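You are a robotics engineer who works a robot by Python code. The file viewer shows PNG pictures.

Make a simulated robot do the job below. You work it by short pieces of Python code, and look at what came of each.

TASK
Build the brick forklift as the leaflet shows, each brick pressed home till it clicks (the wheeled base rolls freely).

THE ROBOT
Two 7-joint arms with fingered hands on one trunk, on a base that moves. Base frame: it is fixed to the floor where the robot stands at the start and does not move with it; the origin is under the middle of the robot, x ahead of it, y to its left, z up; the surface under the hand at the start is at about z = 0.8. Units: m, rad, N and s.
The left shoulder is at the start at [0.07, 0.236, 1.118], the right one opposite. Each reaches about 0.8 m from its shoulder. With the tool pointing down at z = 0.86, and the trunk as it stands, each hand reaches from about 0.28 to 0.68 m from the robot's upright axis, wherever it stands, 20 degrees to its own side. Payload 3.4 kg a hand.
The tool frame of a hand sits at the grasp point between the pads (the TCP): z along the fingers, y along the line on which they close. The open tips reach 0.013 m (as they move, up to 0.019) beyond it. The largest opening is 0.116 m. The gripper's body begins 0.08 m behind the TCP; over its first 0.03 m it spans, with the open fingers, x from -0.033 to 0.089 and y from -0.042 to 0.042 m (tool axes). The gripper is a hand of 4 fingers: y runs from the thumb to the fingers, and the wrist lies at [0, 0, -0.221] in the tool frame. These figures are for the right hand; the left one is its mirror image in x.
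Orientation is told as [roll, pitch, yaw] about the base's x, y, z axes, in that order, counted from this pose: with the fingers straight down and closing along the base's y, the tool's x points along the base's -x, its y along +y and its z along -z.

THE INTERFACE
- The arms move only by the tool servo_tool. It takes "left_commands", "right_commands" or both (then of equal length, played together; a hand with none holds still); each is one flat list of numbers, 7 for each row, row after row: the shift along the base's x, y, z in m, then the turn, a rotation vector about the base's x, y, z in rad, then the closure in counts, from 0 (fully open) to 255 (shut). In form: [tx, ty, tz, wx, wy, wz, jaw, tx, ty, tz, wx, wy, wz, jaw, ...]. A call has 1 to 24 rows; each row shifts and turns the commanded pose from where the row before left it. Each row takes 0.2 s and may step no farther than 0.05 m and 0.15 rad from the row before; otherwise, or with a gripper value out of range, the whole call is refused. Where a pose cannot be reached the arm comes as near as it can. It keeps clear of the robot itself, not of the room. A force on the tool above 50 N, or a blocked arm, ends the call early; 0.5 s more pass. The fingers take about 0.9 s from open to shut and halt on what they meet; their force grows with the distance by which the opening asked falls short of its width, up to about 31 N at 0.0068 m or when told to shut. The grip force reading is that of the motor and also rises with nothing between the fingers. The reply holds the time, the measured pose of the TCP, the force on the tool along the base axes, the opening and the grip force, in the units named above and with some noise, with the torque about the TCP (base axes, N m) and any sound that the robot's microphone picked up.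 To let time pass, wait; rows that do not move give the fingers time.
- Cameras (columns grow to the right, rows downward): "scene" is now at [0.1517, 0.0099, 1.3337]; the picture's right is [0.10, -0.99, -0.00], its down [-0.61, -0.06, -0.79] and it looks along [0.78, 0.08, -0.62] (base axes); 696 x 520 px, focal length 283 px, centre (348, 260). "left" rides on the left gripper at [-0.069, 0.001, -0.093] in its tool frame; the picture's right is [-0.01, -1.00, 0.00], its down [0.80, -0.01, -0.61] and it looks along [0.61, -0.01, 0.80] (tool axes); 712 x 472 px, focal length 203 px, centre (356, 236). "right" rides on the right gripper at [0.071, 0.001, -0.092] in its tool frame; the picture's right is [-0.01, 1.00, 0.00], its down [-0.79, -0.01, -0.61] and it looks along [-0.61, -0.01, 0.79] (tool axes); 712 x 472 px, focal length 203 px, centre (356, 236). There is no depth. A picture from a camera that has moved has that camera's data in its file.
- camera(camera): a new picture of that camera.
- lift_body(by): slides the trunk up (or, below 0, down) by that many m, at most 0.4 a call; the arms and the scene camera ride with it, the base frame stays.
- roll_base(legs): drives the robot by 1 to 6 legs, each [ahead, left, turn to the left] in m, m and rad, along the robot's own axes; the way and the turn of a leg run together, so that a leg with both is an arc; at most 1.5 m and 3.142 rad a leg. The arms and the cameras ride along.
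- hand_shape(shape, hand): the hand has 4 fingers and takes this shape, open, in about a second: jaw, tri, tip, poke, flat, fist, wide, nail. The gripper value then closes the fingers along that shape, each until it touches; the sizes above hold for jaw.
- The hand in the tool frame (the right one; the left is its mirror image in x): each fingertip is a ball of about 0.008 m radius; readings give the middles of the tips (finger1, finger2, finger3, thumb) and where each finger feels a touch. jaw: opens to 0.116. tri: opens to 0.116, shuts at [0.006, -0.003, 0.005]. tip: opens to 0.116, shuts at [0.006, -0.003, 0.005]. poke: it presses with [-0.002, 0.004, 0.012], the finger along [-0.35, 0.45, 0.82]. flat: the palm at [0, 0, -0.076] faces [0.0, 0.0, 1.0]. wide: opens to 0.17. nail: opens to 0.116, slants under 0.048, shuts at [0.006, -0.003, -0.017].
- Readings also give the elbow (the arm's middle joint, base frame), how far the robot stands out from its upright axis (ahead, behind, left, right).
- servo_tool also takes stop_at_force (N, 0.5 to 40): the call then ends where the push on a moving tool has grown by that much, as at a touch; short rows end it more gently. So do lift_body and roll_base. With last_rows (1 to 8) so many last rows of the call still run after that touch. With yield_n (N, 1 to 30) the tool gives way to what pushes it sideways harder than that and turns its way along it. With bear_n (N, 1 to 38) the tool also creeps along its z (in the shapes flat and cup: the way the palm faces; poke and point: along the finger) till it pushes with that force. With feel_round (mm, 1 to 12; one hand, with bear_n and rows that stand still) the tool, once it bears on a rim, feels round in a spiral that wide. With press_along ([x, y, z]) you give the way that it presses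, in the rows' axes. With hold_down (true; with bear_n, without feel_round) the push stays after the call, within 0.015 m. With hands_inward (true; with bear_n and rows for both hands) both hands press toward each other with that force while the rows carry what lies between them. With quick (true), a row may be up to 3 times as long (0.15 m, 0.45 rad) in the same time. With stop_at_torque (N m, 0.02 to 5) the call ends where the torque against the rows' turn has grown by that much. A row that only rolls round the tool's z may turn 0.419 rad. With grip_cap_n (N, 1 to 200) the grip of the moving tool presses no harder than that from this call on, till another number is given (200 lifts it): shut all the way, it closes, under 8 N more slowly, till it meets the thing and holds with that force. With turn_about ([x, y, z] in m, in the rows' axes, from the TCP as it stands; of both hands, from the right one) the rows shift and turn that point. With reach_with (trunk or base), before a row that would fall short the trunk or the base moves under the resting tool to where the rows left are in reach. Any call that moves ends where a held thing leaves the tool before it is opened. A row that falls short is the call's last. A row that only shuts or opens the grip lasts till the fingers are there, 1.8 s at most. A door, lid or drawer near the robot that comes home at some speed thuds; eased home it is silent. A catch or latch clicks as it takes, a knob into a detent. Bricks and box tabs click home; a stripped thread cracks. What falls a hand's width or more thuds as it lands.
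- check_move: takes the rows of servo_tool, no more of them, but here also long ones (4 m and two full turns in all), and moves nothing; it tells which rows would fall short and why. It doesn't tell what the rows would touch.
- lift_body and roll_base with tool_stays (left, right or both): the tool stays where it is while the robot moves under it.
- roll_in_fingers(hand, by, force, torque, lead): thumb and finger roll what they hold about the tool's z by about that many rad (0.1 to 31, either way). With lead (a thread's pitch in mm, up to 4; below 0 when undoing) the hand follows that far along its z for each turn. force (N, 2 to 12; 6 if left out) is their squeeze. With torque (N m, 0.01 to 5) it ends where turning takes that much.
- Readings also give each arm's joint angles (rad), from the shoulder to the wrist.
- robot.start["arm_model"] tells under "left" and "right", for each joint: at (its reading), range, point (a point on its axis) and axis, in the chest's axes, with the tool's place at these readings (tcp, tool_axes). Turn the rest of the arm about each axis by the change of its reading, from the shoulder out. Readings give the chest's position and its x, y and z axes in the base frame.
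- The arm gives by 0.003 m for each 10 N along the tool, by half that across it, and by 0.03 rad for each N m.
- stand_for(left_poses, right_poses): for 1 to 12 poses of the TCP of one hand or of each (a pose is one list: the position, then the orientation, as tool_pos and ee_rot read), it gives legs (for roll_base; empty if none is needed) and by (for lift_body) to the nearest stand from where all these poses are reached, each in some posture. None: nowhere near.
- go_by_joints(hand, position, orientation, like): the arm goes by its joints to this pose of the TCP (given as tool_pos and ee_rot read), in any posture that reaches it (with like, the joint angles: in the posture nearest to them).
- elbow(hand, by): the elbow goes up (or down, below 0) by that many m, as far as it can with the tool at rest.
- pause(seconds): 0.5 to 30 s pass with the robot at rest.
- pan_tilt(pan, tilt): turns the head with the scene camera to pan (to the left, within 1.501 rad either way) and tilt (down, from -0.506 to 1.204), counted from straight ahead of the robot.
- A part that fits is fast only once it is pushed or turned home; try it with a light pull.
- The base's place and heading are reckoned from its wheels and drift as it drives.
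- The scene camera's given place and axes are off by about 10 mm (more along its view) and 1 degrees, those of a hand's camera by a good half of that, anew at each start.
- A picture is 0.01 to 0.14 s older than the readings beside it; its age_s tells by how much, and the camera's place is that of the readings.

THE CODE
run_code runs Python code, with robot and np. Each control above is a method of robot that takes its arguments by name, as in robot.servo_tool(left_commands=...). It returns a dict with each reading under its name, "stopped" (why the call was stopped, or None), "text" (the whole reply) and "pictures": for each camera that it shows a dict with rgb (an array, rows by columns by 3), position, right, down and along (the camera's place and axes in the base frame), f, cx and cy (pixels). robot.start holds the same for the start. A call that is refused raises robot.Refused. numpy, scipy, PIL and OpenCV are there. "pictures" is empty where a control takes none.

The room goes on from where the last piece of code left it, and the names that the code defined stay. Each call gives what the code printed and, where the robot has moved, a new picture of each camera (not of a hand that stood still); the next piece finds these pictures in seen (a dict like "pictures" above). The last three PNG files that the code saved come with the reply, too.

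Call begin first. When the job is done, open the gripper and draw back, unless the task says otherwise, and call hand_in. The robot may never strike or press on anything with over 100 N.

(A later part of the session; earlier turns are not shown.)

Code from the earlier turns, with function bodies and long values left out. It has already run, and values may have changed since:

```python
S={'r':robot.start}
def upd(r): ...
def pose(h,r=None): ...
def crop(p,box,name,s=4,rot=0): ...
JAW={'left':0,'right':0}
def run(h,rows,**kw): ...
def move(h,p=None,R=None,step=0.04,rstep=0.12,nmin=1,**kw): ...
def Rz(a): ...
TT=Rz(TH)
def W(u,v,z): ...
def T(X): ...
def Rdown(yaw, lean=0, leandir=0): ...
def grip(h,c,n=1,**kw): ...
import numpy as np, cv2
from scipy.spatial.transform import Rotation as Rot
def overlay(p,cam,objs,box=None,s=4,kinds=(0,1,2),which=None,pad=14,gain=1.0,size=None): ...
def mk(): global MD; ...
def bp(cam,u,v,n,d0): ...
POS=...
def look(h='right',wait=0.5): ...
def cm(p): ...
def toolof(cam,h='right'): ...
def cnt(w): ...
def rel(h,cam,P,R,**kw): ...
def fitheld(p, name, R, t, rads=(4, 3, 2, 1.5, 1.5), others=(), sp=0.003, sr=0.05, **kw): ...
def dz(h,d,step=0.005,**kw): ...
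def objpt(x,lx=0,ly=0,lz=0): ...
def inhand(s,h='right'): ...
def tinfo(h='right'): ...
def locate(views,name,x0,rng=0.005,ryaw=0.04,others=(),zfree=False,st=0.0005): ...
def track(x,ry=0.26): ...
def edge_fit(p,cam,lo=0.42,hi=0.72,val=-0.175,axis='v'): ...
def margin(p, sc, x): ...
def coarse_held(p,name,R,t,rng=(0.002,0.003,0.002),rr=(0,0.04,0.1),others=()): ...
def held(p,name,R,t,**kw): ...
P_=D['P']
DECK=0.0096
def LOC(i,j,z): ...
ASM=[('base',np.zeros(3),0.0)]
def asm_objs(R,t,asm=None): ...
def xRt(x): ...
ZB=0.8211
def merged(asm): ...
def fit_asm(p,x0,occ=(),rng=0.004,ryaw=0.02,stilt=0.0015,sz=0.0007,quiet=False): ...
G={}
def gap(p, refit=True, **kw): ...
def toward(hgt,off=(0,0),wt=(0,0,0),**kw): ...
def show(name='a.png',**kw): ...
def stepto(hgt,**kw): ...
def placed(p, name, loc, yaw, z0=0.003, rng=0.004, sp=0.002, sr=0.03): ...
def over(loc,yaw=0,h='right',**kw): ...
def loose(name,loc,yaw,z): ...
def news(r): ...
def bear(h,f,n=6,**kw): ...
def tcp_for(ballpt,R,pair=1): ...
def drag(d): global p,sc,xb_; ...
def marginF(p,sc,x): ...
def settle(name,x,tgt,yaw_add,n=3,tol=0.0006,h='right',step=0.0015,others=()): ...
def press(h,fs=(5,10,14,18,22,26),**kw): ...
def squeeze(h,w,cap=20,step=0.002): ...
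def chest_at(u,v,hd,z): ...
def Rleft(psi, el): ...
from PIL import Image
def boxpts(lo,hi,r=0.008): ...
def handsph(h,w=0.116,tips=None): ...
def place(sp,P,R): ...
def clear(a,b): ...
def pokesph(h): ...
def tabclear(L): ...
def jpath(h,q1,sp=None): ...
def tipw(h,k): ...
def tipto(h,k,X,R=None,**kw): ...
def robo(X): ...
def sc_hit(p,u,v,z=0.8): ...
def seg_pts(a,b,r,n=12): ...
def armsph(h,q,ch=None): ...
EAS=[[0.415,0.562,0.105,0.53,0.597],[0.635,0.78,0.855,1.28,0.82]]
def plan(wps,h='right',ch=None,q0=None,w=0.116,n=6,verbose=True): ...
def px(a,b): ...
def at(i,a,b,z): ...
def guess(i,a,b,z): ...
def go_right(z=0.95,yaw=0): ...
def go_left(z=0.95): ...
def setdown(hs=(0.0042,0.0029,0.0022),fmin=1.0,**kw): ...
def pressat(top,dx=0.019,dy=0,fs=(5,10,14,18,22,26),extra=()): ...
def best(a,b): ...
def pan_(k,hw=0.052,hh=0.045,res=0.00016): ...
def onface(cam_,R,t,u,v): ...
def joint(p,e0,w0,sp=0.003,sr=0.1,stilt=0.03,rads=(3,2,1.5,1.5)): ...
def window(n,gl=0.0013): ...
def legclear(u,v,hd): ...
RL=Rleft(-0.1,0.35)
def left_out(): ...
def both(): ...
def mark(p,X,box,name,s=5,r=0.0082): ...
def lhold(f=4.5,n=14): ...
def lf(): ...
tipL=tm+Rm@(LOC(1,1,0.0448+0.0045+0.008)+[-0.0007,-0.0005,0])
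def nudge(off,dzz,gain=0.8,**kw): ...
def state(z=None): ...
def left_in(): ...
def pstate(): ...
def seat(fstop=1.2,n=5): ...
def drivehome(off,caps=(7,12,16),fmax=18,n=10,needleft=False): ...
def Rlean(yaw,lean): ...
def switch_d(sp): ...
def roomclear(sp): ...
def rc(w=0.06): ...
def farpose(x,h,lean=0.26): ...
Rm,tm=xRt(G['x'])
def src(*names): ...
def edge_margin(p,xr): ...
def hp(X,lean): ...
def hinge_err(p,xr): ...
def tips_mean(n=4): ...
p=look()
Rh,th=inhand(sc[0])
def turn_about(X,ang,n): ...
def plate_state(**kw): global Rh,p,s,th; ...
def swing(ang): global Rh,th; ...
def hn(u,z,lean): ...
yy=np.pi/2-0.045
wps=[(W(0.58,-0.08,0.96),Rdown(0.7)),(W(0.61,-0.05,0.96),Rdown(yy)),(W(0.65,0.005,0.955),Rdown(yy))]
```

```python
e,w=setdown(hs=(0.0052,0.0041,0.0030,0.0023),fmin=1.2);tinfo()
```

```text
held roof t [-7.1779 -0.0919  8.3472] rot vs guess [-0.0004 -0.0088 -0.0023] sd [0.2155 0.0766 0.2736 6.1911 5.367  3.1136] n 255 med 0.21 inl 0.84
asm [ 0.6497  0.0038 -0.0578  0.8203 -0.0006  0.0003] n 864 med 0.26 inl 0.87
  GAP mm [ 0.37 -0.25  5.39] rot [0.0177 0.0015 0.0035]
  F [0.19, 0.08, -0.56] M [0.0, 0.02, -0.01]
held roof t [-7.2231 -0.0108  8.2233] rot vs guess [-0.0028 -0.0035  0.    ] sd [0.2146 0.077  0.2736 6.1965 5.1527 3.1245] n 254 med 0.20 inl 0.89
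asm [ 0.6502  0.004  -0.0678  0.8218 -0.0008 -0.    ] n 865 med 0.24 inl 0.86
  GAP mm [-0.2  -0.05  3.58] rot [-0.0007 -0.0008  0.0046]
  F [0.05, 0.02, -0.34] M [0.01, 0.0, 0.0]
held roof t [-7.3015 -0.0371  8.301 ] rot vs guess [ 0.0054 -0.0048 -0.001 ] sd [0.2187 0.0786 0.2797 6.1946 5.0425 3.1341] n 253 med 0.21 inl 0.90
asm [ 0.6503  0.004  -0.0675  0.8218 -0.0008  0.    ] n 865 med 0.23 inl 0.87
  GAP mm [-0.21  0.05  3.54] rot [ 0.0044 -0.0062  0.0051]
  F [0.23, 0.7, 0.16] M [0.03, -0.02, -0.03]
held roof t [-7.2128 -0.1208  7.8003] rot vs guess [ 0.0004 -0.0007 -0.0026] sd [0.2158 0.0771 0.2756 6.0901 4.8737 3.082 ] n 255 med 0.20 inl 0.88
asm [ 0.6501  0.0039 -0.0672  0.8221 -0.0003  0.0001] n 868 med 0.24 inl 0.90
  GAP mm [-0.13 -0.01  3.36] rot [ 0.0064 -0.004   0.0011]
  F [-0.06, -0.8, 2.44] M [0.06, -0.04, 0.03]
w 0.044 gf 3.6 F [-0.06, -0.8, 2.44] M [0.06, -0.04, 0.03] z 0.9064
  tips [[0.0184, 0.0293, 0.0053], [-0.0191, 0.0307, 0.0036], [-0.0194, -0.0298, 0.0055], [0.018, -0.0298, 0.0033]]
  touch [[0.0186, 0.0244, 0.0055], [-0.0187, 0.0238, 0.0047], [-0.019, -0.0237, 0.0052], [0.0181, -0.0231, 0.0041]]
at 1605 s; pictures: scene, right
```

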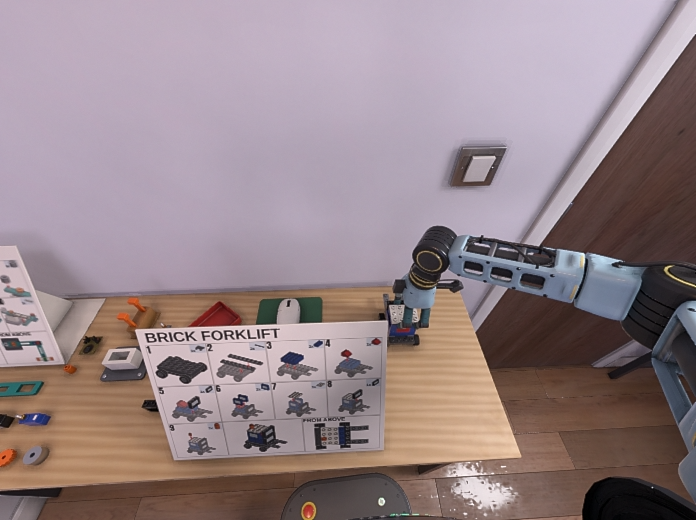

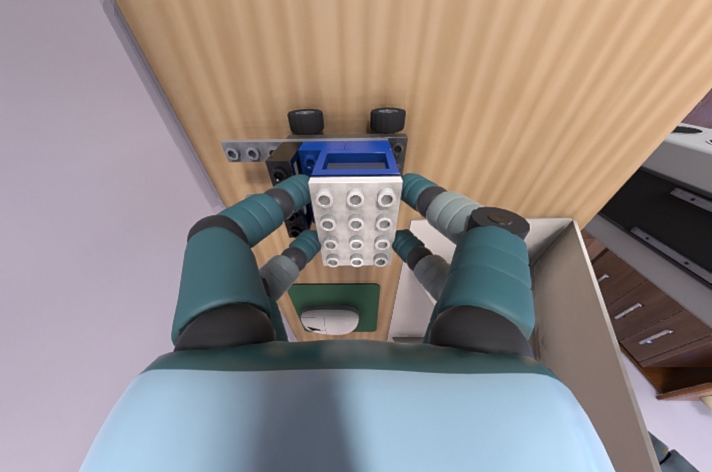

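```python
grip('right',cnt(0.060),n=4,grip_cap_n=8);dz('right',0.022,step=0.004)
y=placed(look(),'roof',G['loc'],0.0,z0=0.0033,rng=0.003,sp=0.001,sr=0.02)
grip('right',255,n=5,grip_cap_n=10);tinfo()
oc_=loose('roof',G['loc'],0.0,0.0033)
over(G['loc']+[0,0,0.0033+0.0109+0.019],yaw=np.pi/2,occ=oc_,step=0.002,stop_at_force=3)
over(G['loc']+[0,0,0.0033+0.0109+0.016],yaw=np.pi/2,occ=oc_,step=0.001,stop_at_force=3)
y=placed(look(),'roof',G['loc'],0.0,z0=0.0033,rng=0.003,sp=0.001,sr=0.02)
R,t=xRt(G['x']);tp,tR=toolof(G['cam']);print(1000*(R.T@(tp-t)-G['loc']),S['r']['right_mean force'])
```

```text
asm [ 0.6509  0.0036 -0.0668  0.8215] PART mm [-0.08  0.03  3.43] rot [ 0.0017 -0.0027  0.0033] sd [0.1  0.23 0.35 6.1  8.17 3.31] n 1322 med 0.22 inl 0.90
w 0.0002 gf 9.5 F [-0.19, -0.05, -0.09] M [-0.02, 0.01, 0.0] z 0.9264
  tips [[0.019, 0.0064, 0.0044], [-0.0192, 0.008, 0.005], [-0.0187, -0.0039, 0.0036], [0.0182, -0.0049, 0.0047]]
  touch None
tool in model [-1.04 -7.5  -1.48] asm [ 0.6509  0.0035 -0.0664  0.8216] inl 0.89
tool in model [0.48 0.61 3.7 ] asm [ 0.6517  0.0033 -0.0658  0.8214] inl 0.88
asm [ 0.651   0.0032 -0.0669  0.8209] PART mm [-0.07  0.15  2.87] rot [-0.0051 -0.0034  0.0027] sd [ 0.17  0.22  0.56 13.05 14.61  4.71] n 999 med 0.22 inl 0.91
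[ 0.4204  0.1423 29.5887] [0.2, 0.04, 0.03]
at 1616 s; pictures: scene, right
```

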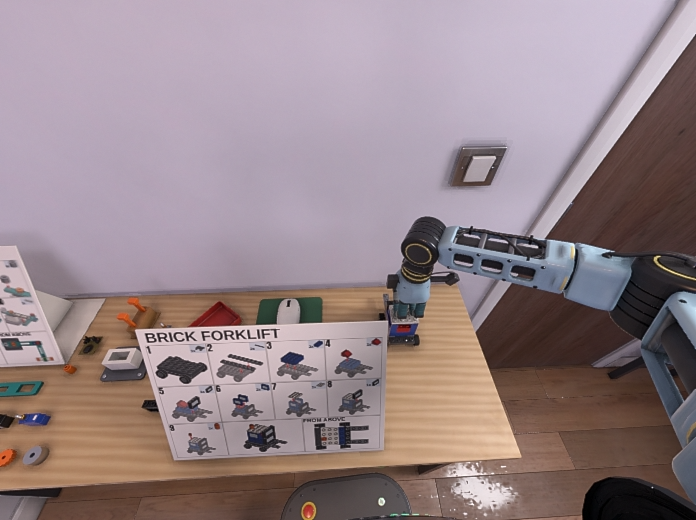

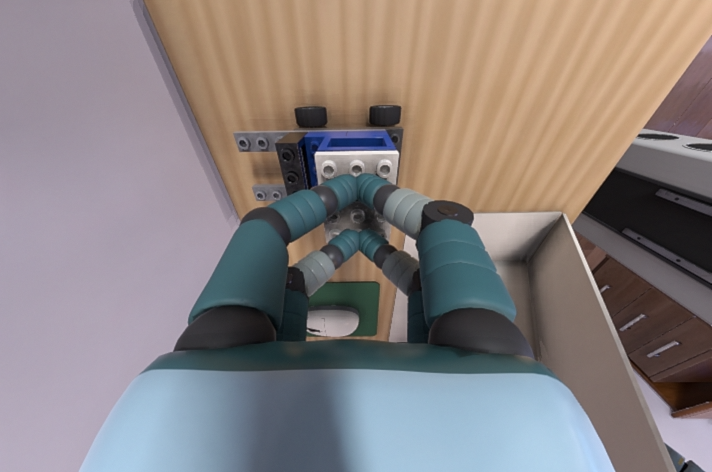

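```python
r=press('right',fs=(3,6,10,14,18,22,26));tinfo()
y=placed(look(),'roof',G['loc'],0.0,z0=0.001,rng=0.003,sp=0.001,sr=0.02)
```

```text
bear 3 T [0.6442 0.0048 0.9214] F [0.1, -0.43, 0.73] [0.6, 0.0, 3.0] M [0.02, -0.02, 0.0] w 0.0002 {}
bear 6 T [0.6438 0.005  0.9209] F [0.03, -0.43, 4.67] [-0.2, -1.0, 5.0] M [0.02, 0.01, -0.01] w 0.0002 {}
bear 10 T [0.6436 0.0058 0.9209] F [-0.55, -0.5, 8.27] [0.1, -0.4, 9.4] M [0.05, 0.03, -0.07] w 0.0002 {}
bear 14 T [0.6437 0.0059 0.9205] F [-0.3, -1.11, 12.76] [-0.1, -0.3, 12.9] M [0.05, -0.01, -0.09] w 0.0002 {}
bear 18 T [0.6431 0.0058 0.9176] F [-0.07, -0.63, 14.74] [-0.6, -0.8, 15.6] M [0.01, 0.02, -0.1] w 0.0002 {}
bear 22 T [0.6421 0.0055 0.9155] F [-0.41, -1.55, 20.42] [-0.4, -1.2, 22.7] M [0.02, 0.03, -0.11] w 0.0002 {'heard': 'click'}
w 0.0002 gf 10.6 F [-0.41, -1.55, 20.42] M [0.02, 0.03, -0.11] z 0.9155
  tips [[0.0196, 0.0045, 0.005], [-0.0192, 0.008, 0.005], [-0.0187, -0.0039, 0.0036], [0.0182, -0.0049, 0.0047]]
  touch [None, None, [-0.0184, 0.0002, 0.0078], None]
asm [ 0.6482  0.0037 -0.0645  0.8216] PART mm [-0.08  0.01 -0.07] rot [-0.0102 -0.003   0.0023] sd [ 0.16  0.23  0.5  12.44 14.55  4.89] n 998 med 0.23 inl 0.90
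at 1625 s; pictures: scene, right
```

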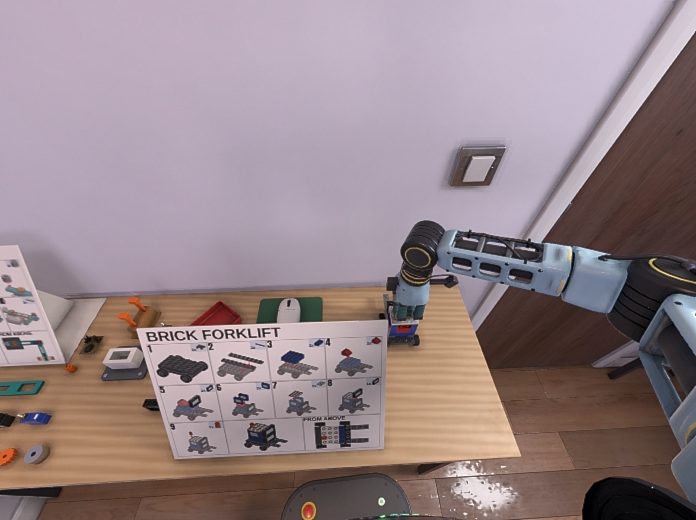

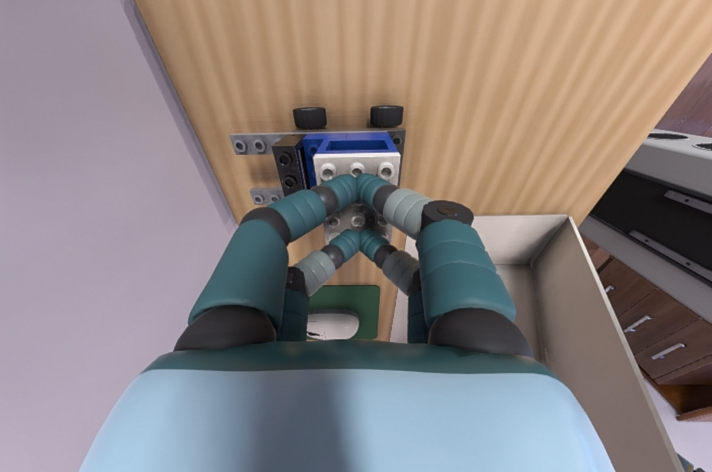

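```python
r=bear('right',26,n=6)
dz('right',0.006,step=0.001);dz('right',0.02,step=0.005);grip('right',cnt(0.07),n=4,grip_cap_n=3)
y=placed(look(),'roof',G['loc'],0.0,z0=0.0005,rng=0.004,sp=0.001,sr=0.02)
R,t=xRt(G['x'])
move('right',t+R@(G['loc']+[0,-0.045,0.02]),Rdown(np.pi/2+G['x'][2]),step=0.008)
y=placed(look(),'roof',G['loc'],0.0,z0=0.0005,rng=0.004,sp=0.001,sr=0.02);show()
```

```text
bear 26 T [0.6421 0.0055 0.9153] F [-0.52, -2.17, 25.05] [0.1, -1.8, 25.1] M [0.01, 0.03, -0.14] w 0.0002 {}
asm [ 0.6492  0.0051 -0.0649  0.8216] PART mm [-0.22 -0.04 -0.12] rot [-0.0026 -0.0067  0.0048] sd [0.11 0.19 0.37 6.85 9.19 3.33] n 1288 med 0.21 inl 0.91
asm [ 0.6493  0.0034 -0.0604  0.8207] PART mm [-0.03  0.05 -0.39] rot [-0.0046 -0.0035  0.0008] sd [0.11 0.36 0.38 5.84 7.7  4.02] n 1261 med 0.22 inl 0.86
at 1634 s; pictures: scene, right, a.png
```

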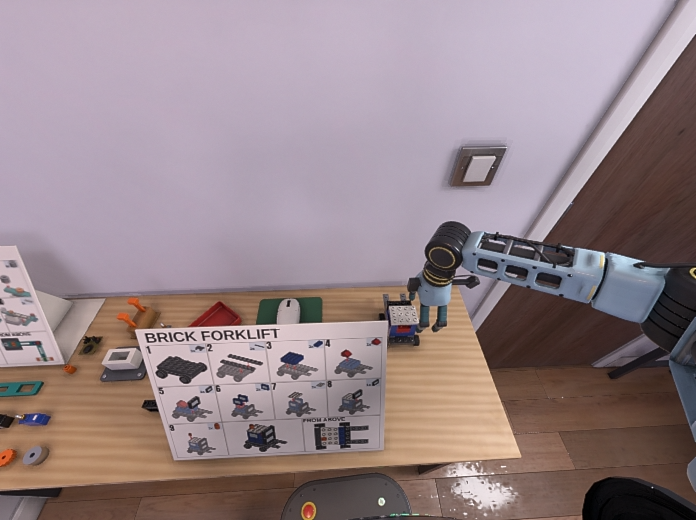

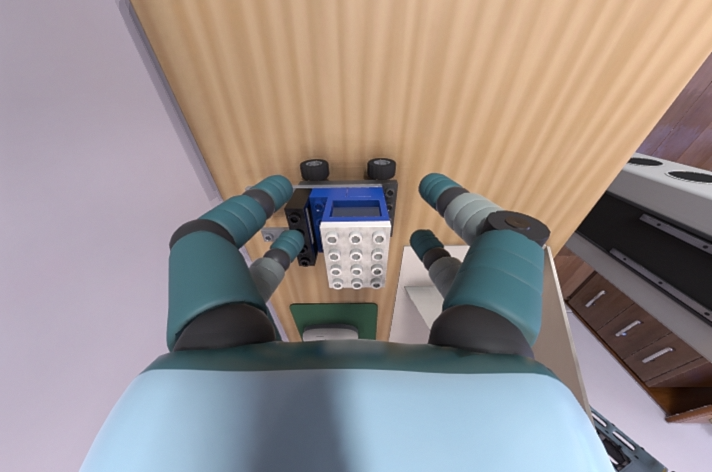

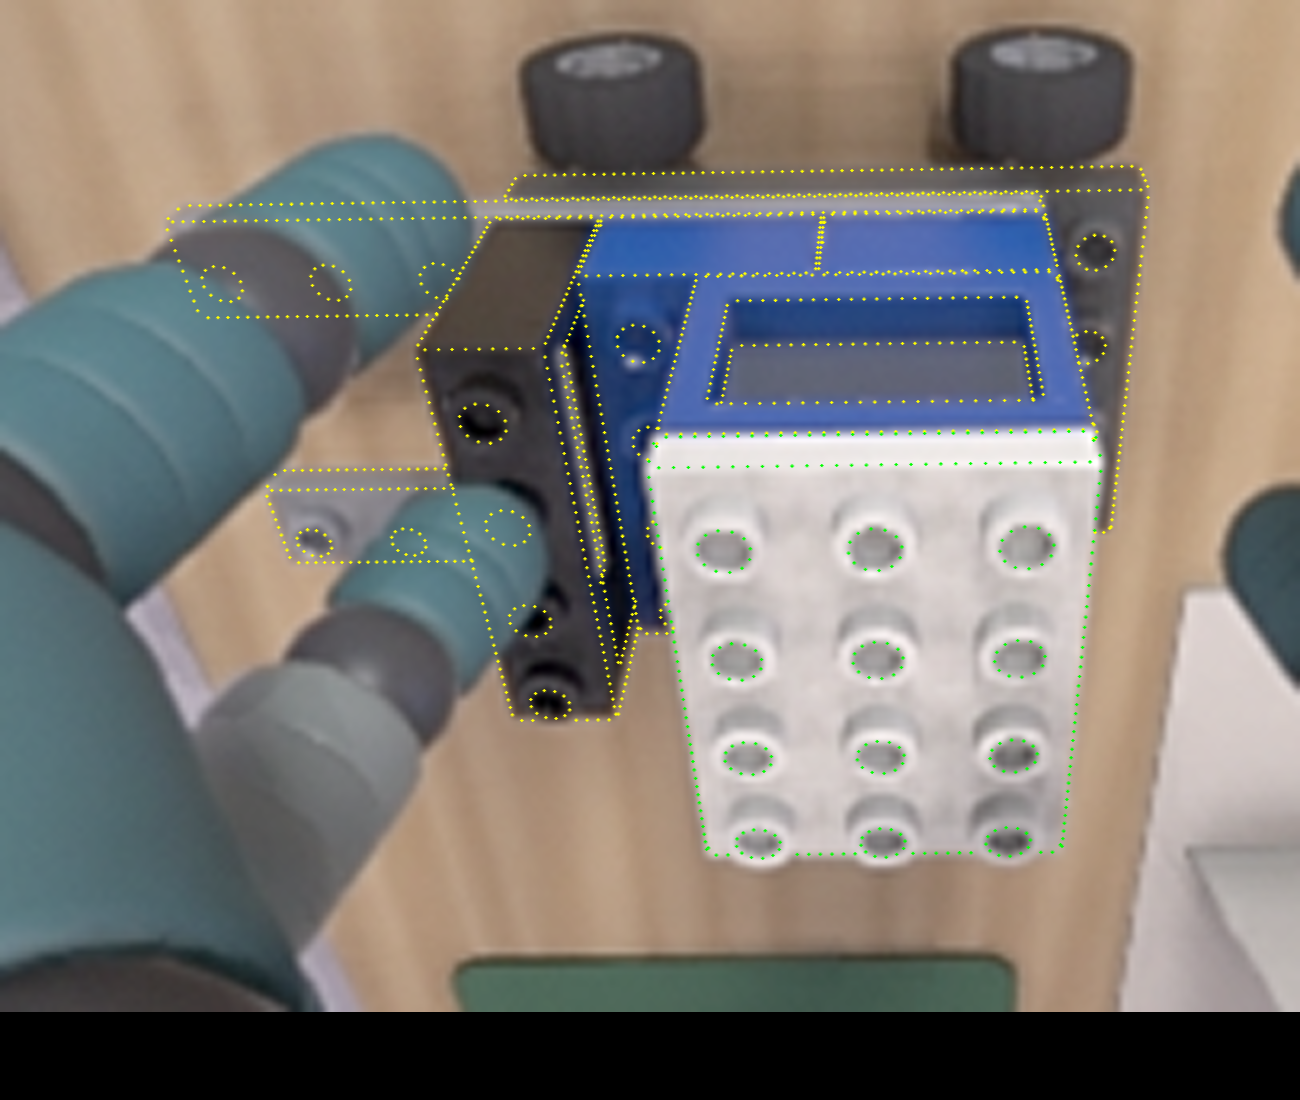

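```python
ASM.append(('roof',G['loc'].copy(),0.0)); MD['asm']=merged(ASM)
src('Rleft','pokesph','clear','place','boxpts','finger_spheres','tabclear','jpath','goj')
l=Rm.T@(tipL-tm);print('old tip in model: i %.2f j %.2f z %.4f'%(l[0]/P_+2.5,l[1]/P_+1.5,l[2]-DECK),DECK,ZB)
print(T(RL.T).T, S['r']['left_fingertips'],[n for n,_,_ in ASM])
print(Rot.from_matrix(RL@Rleft(-0.05,0.35).T).as_rotvec())
```

```text
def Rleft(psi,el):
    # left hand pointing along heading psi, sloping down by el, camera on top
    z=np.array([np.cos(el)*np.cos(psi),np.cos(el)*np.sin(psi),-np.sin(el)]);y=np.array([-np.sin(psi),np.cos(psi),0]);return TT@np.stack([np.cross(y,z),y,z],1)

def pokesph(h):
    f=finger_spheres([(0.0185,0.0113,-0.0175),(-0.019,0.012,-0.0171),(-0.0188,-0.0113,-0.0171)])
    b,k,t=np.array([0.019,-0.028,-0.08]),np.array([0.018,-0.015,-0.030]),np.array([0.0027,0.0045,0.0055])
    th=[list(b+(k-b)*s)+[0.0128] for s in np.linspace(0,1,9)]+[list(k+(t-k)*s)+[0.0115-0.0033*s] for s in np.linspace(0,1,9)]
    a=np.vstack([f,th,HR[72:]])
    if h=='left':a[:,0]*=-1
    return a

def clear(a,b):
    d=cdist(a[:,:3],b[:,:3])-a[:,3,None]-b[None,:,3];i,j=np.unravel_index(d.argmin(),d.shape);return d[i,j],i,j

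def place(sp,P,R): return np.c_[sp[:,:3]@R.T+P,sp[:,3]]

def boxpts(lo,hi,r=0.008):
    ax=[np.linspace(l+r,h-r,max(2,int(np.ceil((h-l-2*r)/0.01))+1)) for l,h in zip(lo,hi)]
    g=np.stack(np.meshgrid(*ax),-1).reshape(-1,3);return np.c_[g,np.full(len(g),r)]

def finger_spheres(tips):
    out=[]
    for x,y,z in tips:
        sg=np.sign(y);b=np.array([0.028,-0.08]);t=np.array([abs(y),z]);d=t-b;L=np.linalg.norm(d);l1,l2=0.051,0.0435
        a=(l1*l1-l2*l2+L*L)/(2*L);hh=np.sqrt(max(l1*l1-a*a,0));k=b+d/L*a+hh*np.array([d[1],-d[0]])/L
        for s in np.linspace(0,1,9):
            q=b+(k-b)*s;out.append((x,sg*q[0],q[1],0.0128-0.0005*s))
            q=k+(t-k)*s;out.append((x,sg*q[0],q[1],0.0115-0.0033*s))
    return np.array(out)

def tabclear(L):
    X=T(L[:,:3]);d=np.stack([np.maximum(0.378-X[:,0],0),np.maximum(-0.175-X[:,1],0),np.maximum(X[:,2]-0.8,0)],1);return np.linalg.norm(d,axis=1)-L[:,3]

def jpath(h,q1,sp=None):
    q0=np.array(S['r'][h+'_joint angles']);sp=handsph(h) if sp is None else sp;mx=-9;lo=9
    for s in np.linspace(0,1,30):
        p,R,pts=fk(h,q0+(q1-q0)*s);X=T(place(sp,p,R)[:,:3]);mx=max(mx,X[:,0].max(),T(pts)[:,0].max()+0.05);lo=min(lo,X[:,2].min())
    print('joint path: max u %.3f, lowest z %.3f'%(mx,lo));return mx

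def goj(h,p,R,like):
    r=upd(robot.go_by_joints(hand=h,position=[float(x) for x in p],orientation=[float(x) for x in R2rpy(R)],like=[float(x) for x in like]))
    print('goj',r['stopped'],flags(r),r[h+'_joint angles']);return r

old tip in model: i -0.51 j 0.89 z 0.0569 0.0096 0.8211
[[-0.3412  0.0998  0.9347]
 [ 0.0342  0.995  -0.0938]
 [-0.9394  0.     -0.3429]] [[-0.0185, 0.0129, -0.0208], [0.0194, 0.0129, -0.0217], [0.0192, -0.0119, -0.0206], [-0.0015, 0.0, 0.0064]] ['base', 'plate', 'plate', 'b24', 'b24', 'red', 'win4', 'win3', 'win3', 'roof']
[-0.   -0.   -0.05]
at 1634 s; pictures: none, as the robot has not moved
```

```python
P=T(pose('right')[0])
wps=[(W(P[0],P[1],0.96),Rdown(yy)),(W(0.60,-0.06,0.96),Rdown(yy)),(W(0.57,-0.08,0.96),Rdown(0.7)),(W(0.56,-0.08,0.96),Rdown(0))]
for P_w,R_w in wps: move('right',P_w,R_w,step=0.015,rstep=0.12)
go_left()
move('right',W(0.47,0.63,0.92),Rdown(0),step=0.015)
p=look('right');rc(0.07)
xw,sc=locate([p],'win4',POS['w2'],rng=0.016,ryaw=0.08,st=0.001)
Image.fromarray(overlay(p,*sc[0],size=(1200,1000),gain=1.3,pad=45)).save('a.png')
```

```text
drive [-0.0479  0.1772 -0.004 ] None []
drive [-0.0395  0.6966  0.    ] None []
drive [0.0657 0.7179 0.199 ] None []
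[0.4527 0.6851 0.9511] [1.093, 0.752, -1.463, 2.072, 1.162, -1.538, -0.068] [0.2132, 0.6949, 1.2899]
hand e1 0.038 e2 0.252 wall 0.272 | arm e1 0.093 e2 0.334 wall 0.284 switch 0.515 [1.031, 0.927, -1.475, 2.063, 1.127, -1.424, -0.213] elbow [0.378 0.34  1.197]
win4 u,v,yaw,z [0.5169 0.5632 1.4763 0.7993] tilt [0. 0.] n 260 med 0.22 inl 0.87
at 1656 s; pictures: scene, right, left, a.png
```

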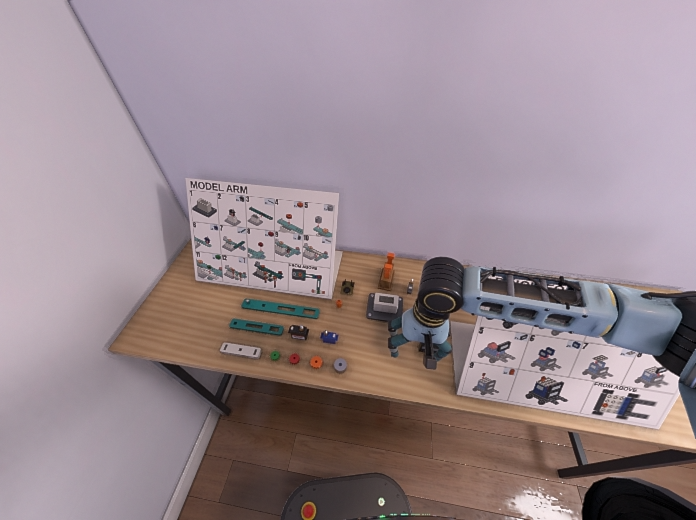

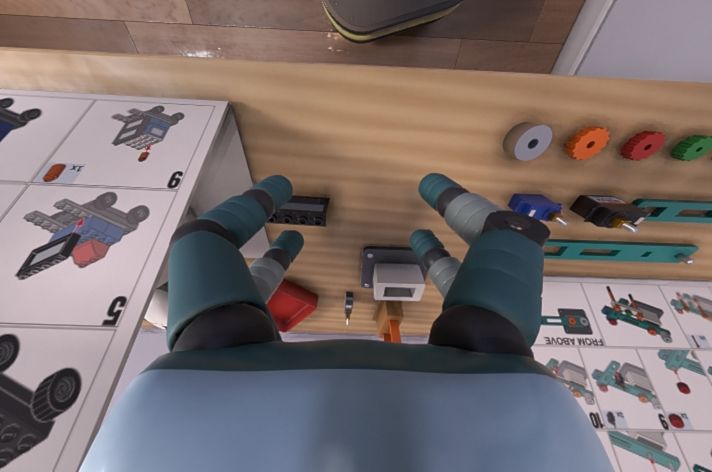

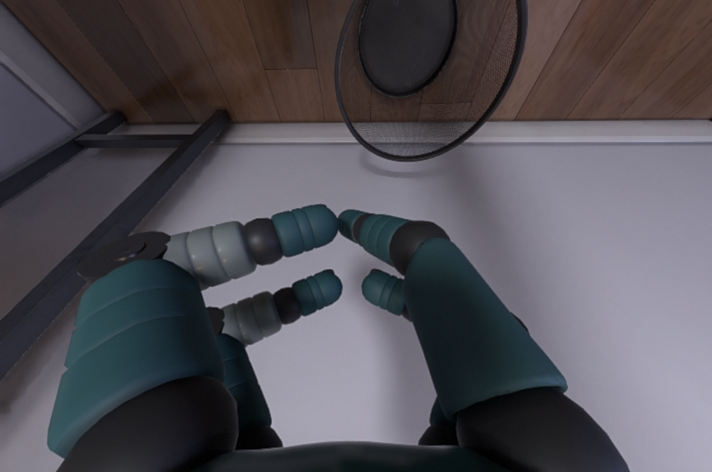

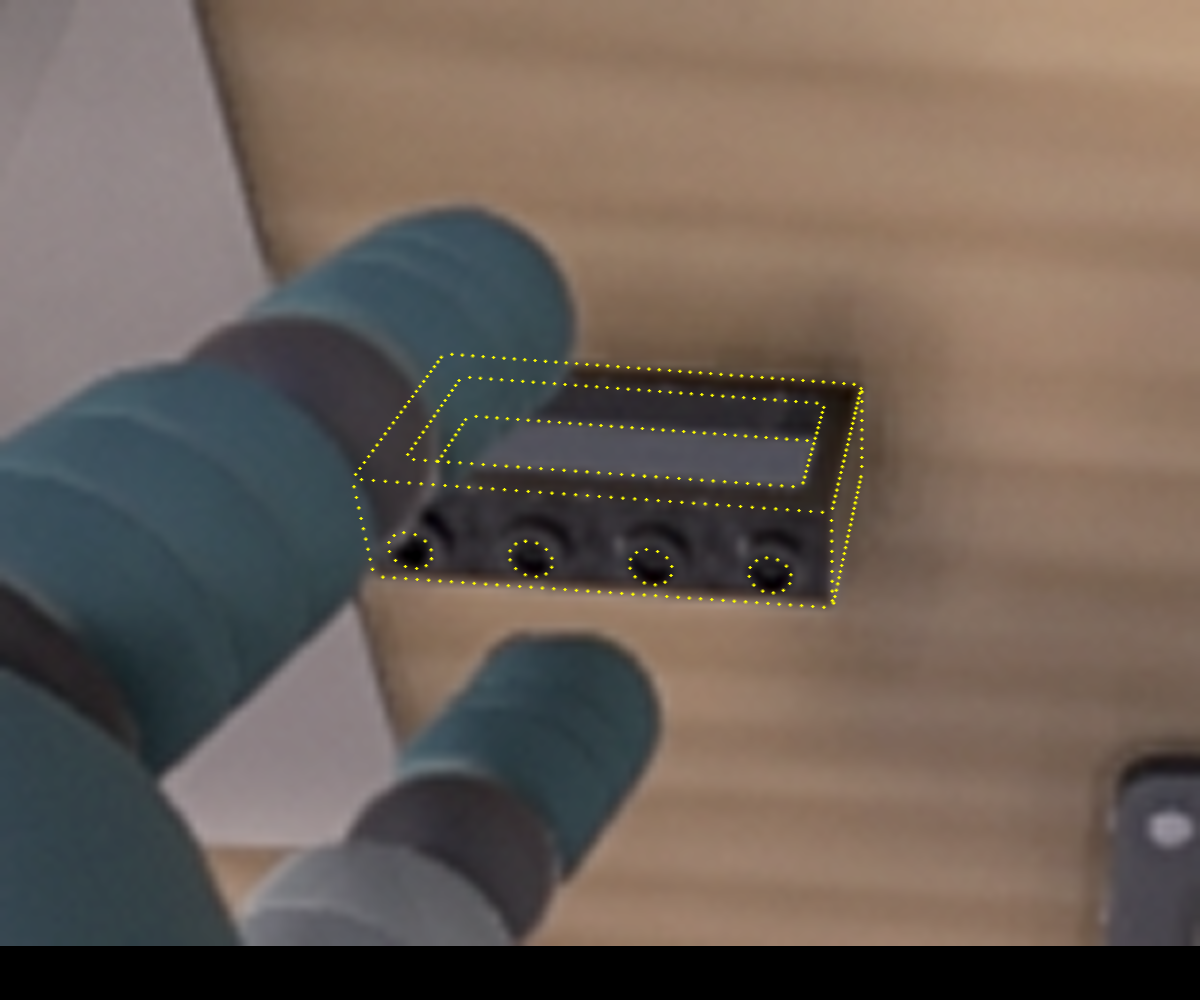

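```python
c=cm(p);A_=T(bp(c,228,101,(0,0,1),0.8));B_=T(bp(c,270,251,(0,0,1),0.8));print(A_,B_)
print('arm base plate',[np.round(T(bp(c,u_,v_,(0,0,1),0.806)),3) for u_,v_ in ((362,247),(361,287),(420,249))])
EAS0=[list(e) for e in EAS];EAS[0]=[A_[0],A_[0]+0.147,0.096-0.018,max(A_[1],B_[1]),B_[0]];print(EAS[0])
yw=xw[2]-np.pi
FP=np.array([-0.019,0,0.0047])
for lean in (0,0.15):
    R=Rdown(yw,lean,0);Xp=objpt(xw,0.027,0,0.030)
    plan([(Xp-R@FP+W(0,0.03,0.07),R),(Xp-R@FP+W(0,0.0,0.03),R),(Xp-R@FP,R),(Xp-R@FP+W(-0.03,0.10,0),R)],w=0.03)
```

```text
[0.4156 0.5128 0.8   ] [0.5953 0.5021 0.8   ]
arm base plate [array([0.584, 0.634, 0.806]), array([0.669, 0.633, 0.806]), array([0.588, 0.714, 0.806])]
[np.float64(0.41557456645204793), np.float64(0.562574566452048), 0.078, np.float64(0.5128311011432857), np.float64(0.5952783153524993)]
[0.521 0.639 0.904] q [ 1.12  0.81 -1.55  1.81  1.2  -1.36  1.33] err 0.0000 margin 0.49 hand e1,e2,wall [ 57. 213. 222.] arm [ 70. 283. 230.]
[0.521 0.609 0.864] q [ 0.96  0.85 -1.46  1.76  1.1  -1.31  1.24] err 0.0000 margin 0.66 hand e1,e2,wall [ 33. 213. 222.] arm [ 40. 284. 230.]
[0.521 0.609 0.834] q [ 0.87  0.81 -1.42  1.68  1.04 -1.27  1.21] err 0.0000 margin 0.71 hand e1,e2,wall [ 33. 209. 222.] arm [ 30. 280. 230.]
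[0.491 0.709 0.834] q [ 0.94  0.54 -1.53  1.62  1.01 -1.32  1.43] err 0.0000 margin 0.68 hand e1,e2,wall [ 49. 163. 227.] arm [ 41. 236. 235.]
[0.52  0.639 0.904] q [ 1.04  0.85 -1.51  1.93  0.98 -1.35  1.44] err 0.0000 margin 0.47 hand e1,e2,wall [ 56. 223. 228.] arm [ 85. 305. 264.]
[0.52  0.609 0.864] q [ 0.85  0.9  -1.39  1.89  0.88 -1.29  1.35] err 0.0000 margin 0.58 hand e1,e2,wall [ 33. 224. 228.] arm [ 60. 306. 264.]
[0.52  0.609 0.834] q [ 0.75  0.85 -1.34  1.81  0.81 -1.26  1.31] err 0.0000 margin 0.64 hand e1,e2,wall [ 33. 218. 228.] arm [ 50. 299. 264.]
[0.49  0.709 0.834] q [ 0.85  0.57 -1.49  1.73  0.77 -1.35  1.53] err 0.0000 margin 0.66 hand e1,e2,wall [ 49. 169. 233.] arm [ 60. 261. 269.]
at 1656 s; pictures: none, as the robot has not moved
```

```python
grip('right',cnt(0.032),n=3,grip_cap_n=3)
R=Rdown(yw,0.08,0);Xp=objpt(xw,0.024,0,0.0348)
move('right',W(0.49,0.66,0.92),Rdown(-0.8),step=0.015,rstep=0.12)
move('right',Xp-R@FP+W(0,0.03,0.065),R,step=0.015,rstep=0.12);rc(0.032)
move('right',Xp-R@FP+W(0,0.0,0.028),R,step=0.008);rc(0.032)
for hh in (0.012,0,0):
    p=look();xw,sc=locate([p],'win4',xw,rng=0.004,ryaw=0.02);R=Rdown(xw[2]-np.pi,0.08,0);tp,tR=toolof(cm(p))
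    print('err',np.round(1000*(TT@Rz(xw[2])).T@(tp+tR@FP-objpt(xw,0.024,0,0.0348)),2))
    rel('right',cm(p),objpt(xw,0.024,0,0.0348+hh)-R@FP,R,step=0.003,stop_at_force=2.5)
p=look();xw,sc=locate([p],'win4',xw,rng=0.004,ryaw=0.02);tp,tR=toolof(cm(p))
print('err',np.round(1000*(TT@Rz(xw[2])).T@(tp+tR@FP-objpt(xw,0.024,0,0.0348)),2));rc(0.032);tinfo()
Image.fromarray(overlay(p,*sc[0],size=(1000,900),gain=1.4,pad=45)).save('a.png')
```

```text
hand e1 0.061 e2 0.219 wall 0.225 | arm e1 0.077 e2 0.298 wall 0.251 switch 0.530 [0.873, 0.815, -1.283, 1.895, 0.974, -1.468, 1.337] elbow [0.378 0.364 1.161]
hand e1 0.030 e2 0.228 wall 0.225 | arm e1 0.053 e2 0.306 wall 0.250 switch 0.529 [0.819, 0.888, -1.319, 1.861, 0.944, -1.342, 1.276] elbow [0.364 0.342 1.164]
win4 u,v,yaw,z [0.5169 0.5626 1.4804 0.7993] tilt [-0.  0.] n 358 med 0.21 inl 0.98
err [ 0.73  0.52 29.86]
win4 u,v,yaw,z [0.5166 0.5625 1.4807 0.7993] tilt [-0.  0.] n 287 med 0.20 inl 0.97
err [ 1.16  0.36 10.87]
win4 u,v,yaw,z [0.5164 0.5636 1.4793 0.7993] tilt [-0.  0.] n 283 med 0.24 inl 0.93
err [-1.79  0.07 -0.16]
win4 u,v,yaw,z [0.5162 0.5633 1.4786 0.7993] tilt [-0.  0.] n 336 med 0.21 inl 0.96
err [-0.1  -0.01 -0.07]
hand e1 0.031 e2 0.217 wall 0.225 | arm e1 0.043 e2 0.295 wall 0.250 switch 0.535 [0.78, 0.848, -1.339, 1.782, 0.908, -1.288, 1.26] elbow [0.36  0.35  1.152]
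w 0.0313 gf 0.2 F [0.02, 0.11, 0.14] M [-0.01, 0.03, -0.01] z 0.839
  tips [[0.0191, 0.0234, 0.004], [-0.0194, 0.0239, 0.0055], [-0.0188, -0.0242, 0.0051], [0.0177, -0.0242, 0.0058]]
  touch None
at 1670 s; pictures: scene, right, a.png
```

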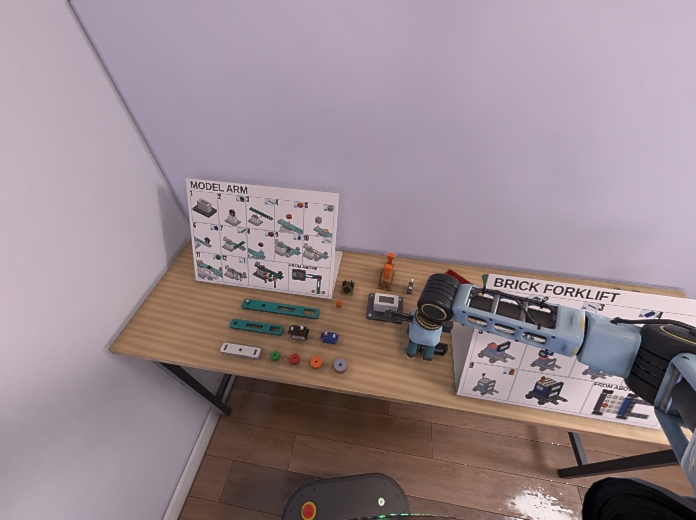

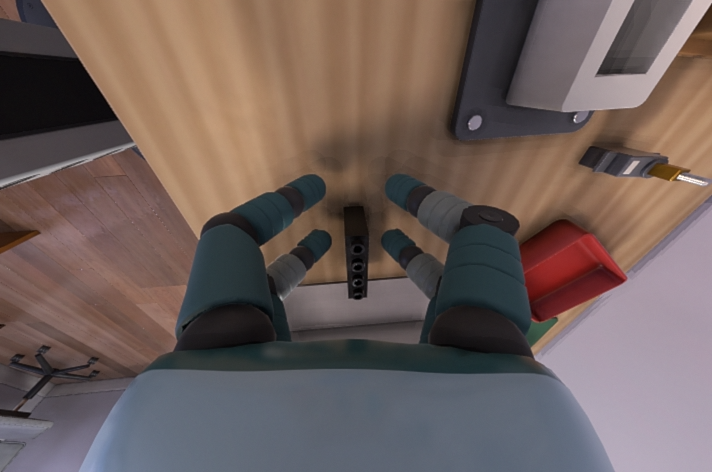

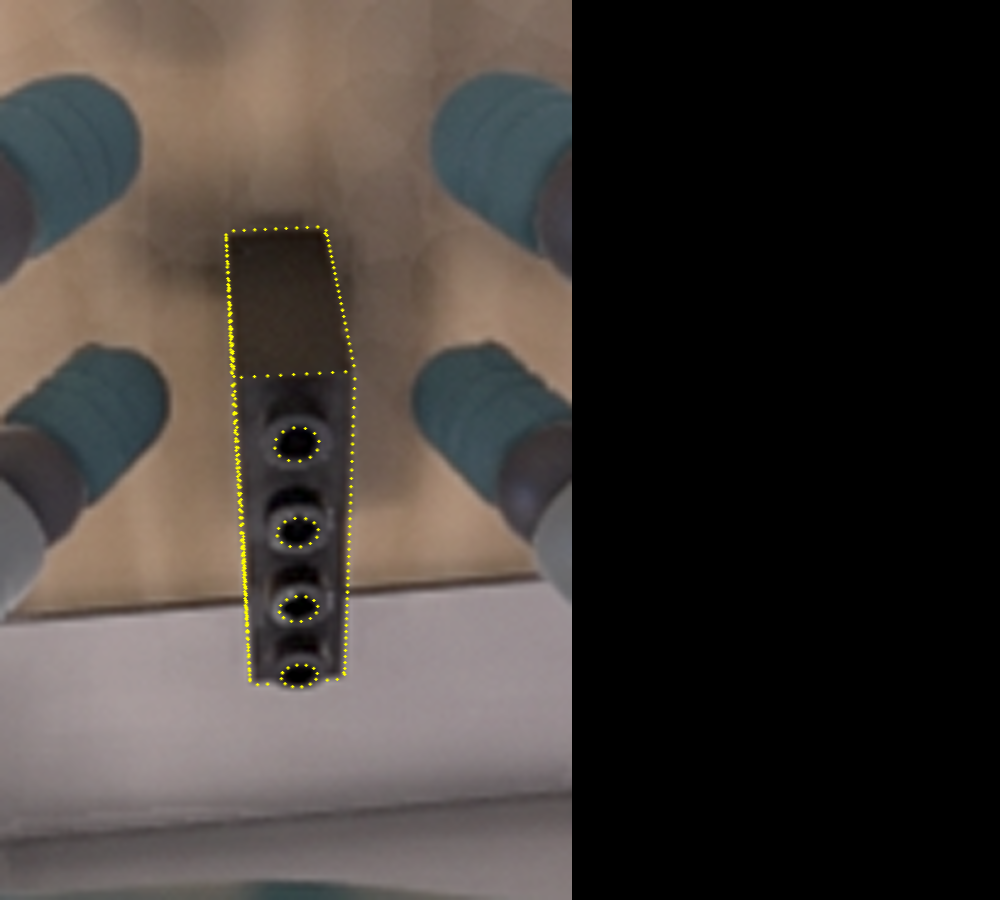

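```python
R=Rdown(xw[2]-np.pi)
rel('right',cm(p),objpt(xw,0.024,0,0.0345)-R@FP,R,step=0.003,rstep=0.03,stop_at_force=2.5)
p=look();xw,sc=locate([p],'win4',xw,rng=0.003,ryaw=0.02);tp,tR=toolof(cm(p));e=(TT@Rz(xw[2])).T@(tp+tR@FP-objpt(xw,0.024,0,0.0345));print(np.round(e*1000,2));rc(0.032)
if np.abs(e).max()>0.0008: rel('right',cm(p),objpt(xw,0.024,0,0.0345)-R@FP,R,step=0.002,stop_at_force=2.5)
squeeze('right',0.019,cap=3);grip('right',cnt(0.006),n=8,grip_cap_n=3);tinfo()
d=TT@Rz(xw[2])@np.array([1,0,0.])
run('right',[list(d*0.003)+[0,0,0.0,JAW['right']]]*8);tinfo()
p=look();x1=xw.copy();x1[:2]+=T(d)[:2]*0.024;xw,sc=locate([p],'win4',x1,rng=0.004,ryaw=0.04);Rh,th=inhand(sc[0]);Rh,th,s=fitheld(p,'win4',Rh,th);print(Rot.from_matrix(toolof(cm(p))[1]@Rh@(TT@Rz(xw[2])).T).as_rotvec())
```

```text
win4 u,v,yaw,z [0.5171 0.5642 1.4807 0.7993] tilt [-0. -0.] n 202 med 0.21 inl 0.92
[ 1.1  -0.21  1.  ]
hand e1 0.028 e2 0.214 wall 0.221 | arm e1 0.031 e2 0.287 wall 0.231 switch 0.535 [0.796, 0.827, -1.318, 1.717, 1.009, -1.311, 1.187] elbow [0.366 0.356 1.151]
w 0.0182 gf 0.1 F [-0.05, -0.11, 0.01] M [0.01, -0.05, 0.0] z 0.8368
  tips [[0.0195, 0.0178, 0.0045], [-0.0187, 0.0175, 0.0042], [-0.0196, -0.0182, 0.0046], [0.0192, -0.0179, 0.0049]]
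  touch None
w 0.0054 gf 0.0 F [0.12, 0.17, 0.88] M [-0.02, 0.0, 0.02] z 0.8371
  tips [[0.0186, 0.0113, 0.0045], [-0.0189, 0.0125, 0.0049], [-0.0185, -0.0132, 0.0048], [0.0192, -0.0101, 0.0039]]
  touch [None, [-0.0186, 0.0075, 0.0064], [-0.0191, -0.0082, 0.0044], None]
w 0.0056 gf 0.0 F [-0.1, -0.7, 1.6] M [-0.02, 0.04, -0.04] z 0.8394
  tips [[0.0186, 0.0113, 0.0045], [-0.0189, 0.0125, 0.0049], [-0.0185, -0.0132, 0.0048], [0.0192, -0.0101, 0.0039]]
  touch [None, [-0.0191, 0.0075, 0.0058], [-0.0189, -0.0069, 0.0048], None]
win4 u,v,yaw,z [0.5172 0.5841 1.4501 0.7993] tilt [0. 0.] n 102 med 0.37 inl 0.72
held win4 t [-46.6428   1.5482  36.6278] rot vs guess [-0.0378 -0.0758 -0.0444] sd [ 1.2554  0.1878  0.9149  5.9047 22.5051  4.4877] n 207 med 0.08 inl 0.77
[-0.0833 -0.0137  0.0449]
at 1679 s; pictures: scene, right
```

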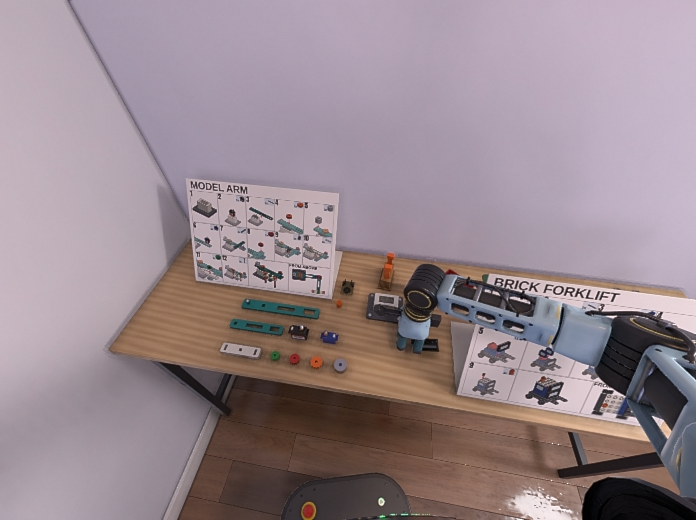

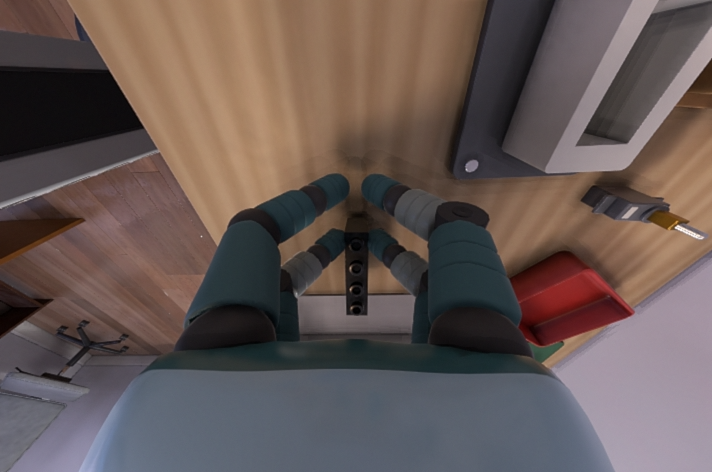

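```python
Image.fromarray(overlay(p,*s,size=(1000,900),gain=1.6,pad=45)).save('a.png')
crop(p,(300,170,420,330),'b.png',s=6)
tp,tR=toolof(cm(p));print(T(tp),T(tp+tR@th),Rh.T@(FP-th));upd(robot.pause(seconds=1));tinfo()
```

```text
[0.5221 0.6295 0.8387] [0.5192 0.5827 0.8023] [ 0.0254 -0.0003  0.0338]
w 0.0051 gf 0.0 F [-0.2, -0.6, 1.52] M [-0.12, 0.01, -0.02] z 0.8394
  tips [[0.0186, 0.0113, 0.0045], [-0.0189, 0.0125, 0.0049], [-0.0185, -0.0132, 0.0048], [0.0192, -0.0101, 0.0039]]
  touch [None, [-0.0193, 0.0082, 0.0046], [-0.0189, -0.0091, 0.0057], None]
at 1680 s; pictures: scene, a.png, b.png
```

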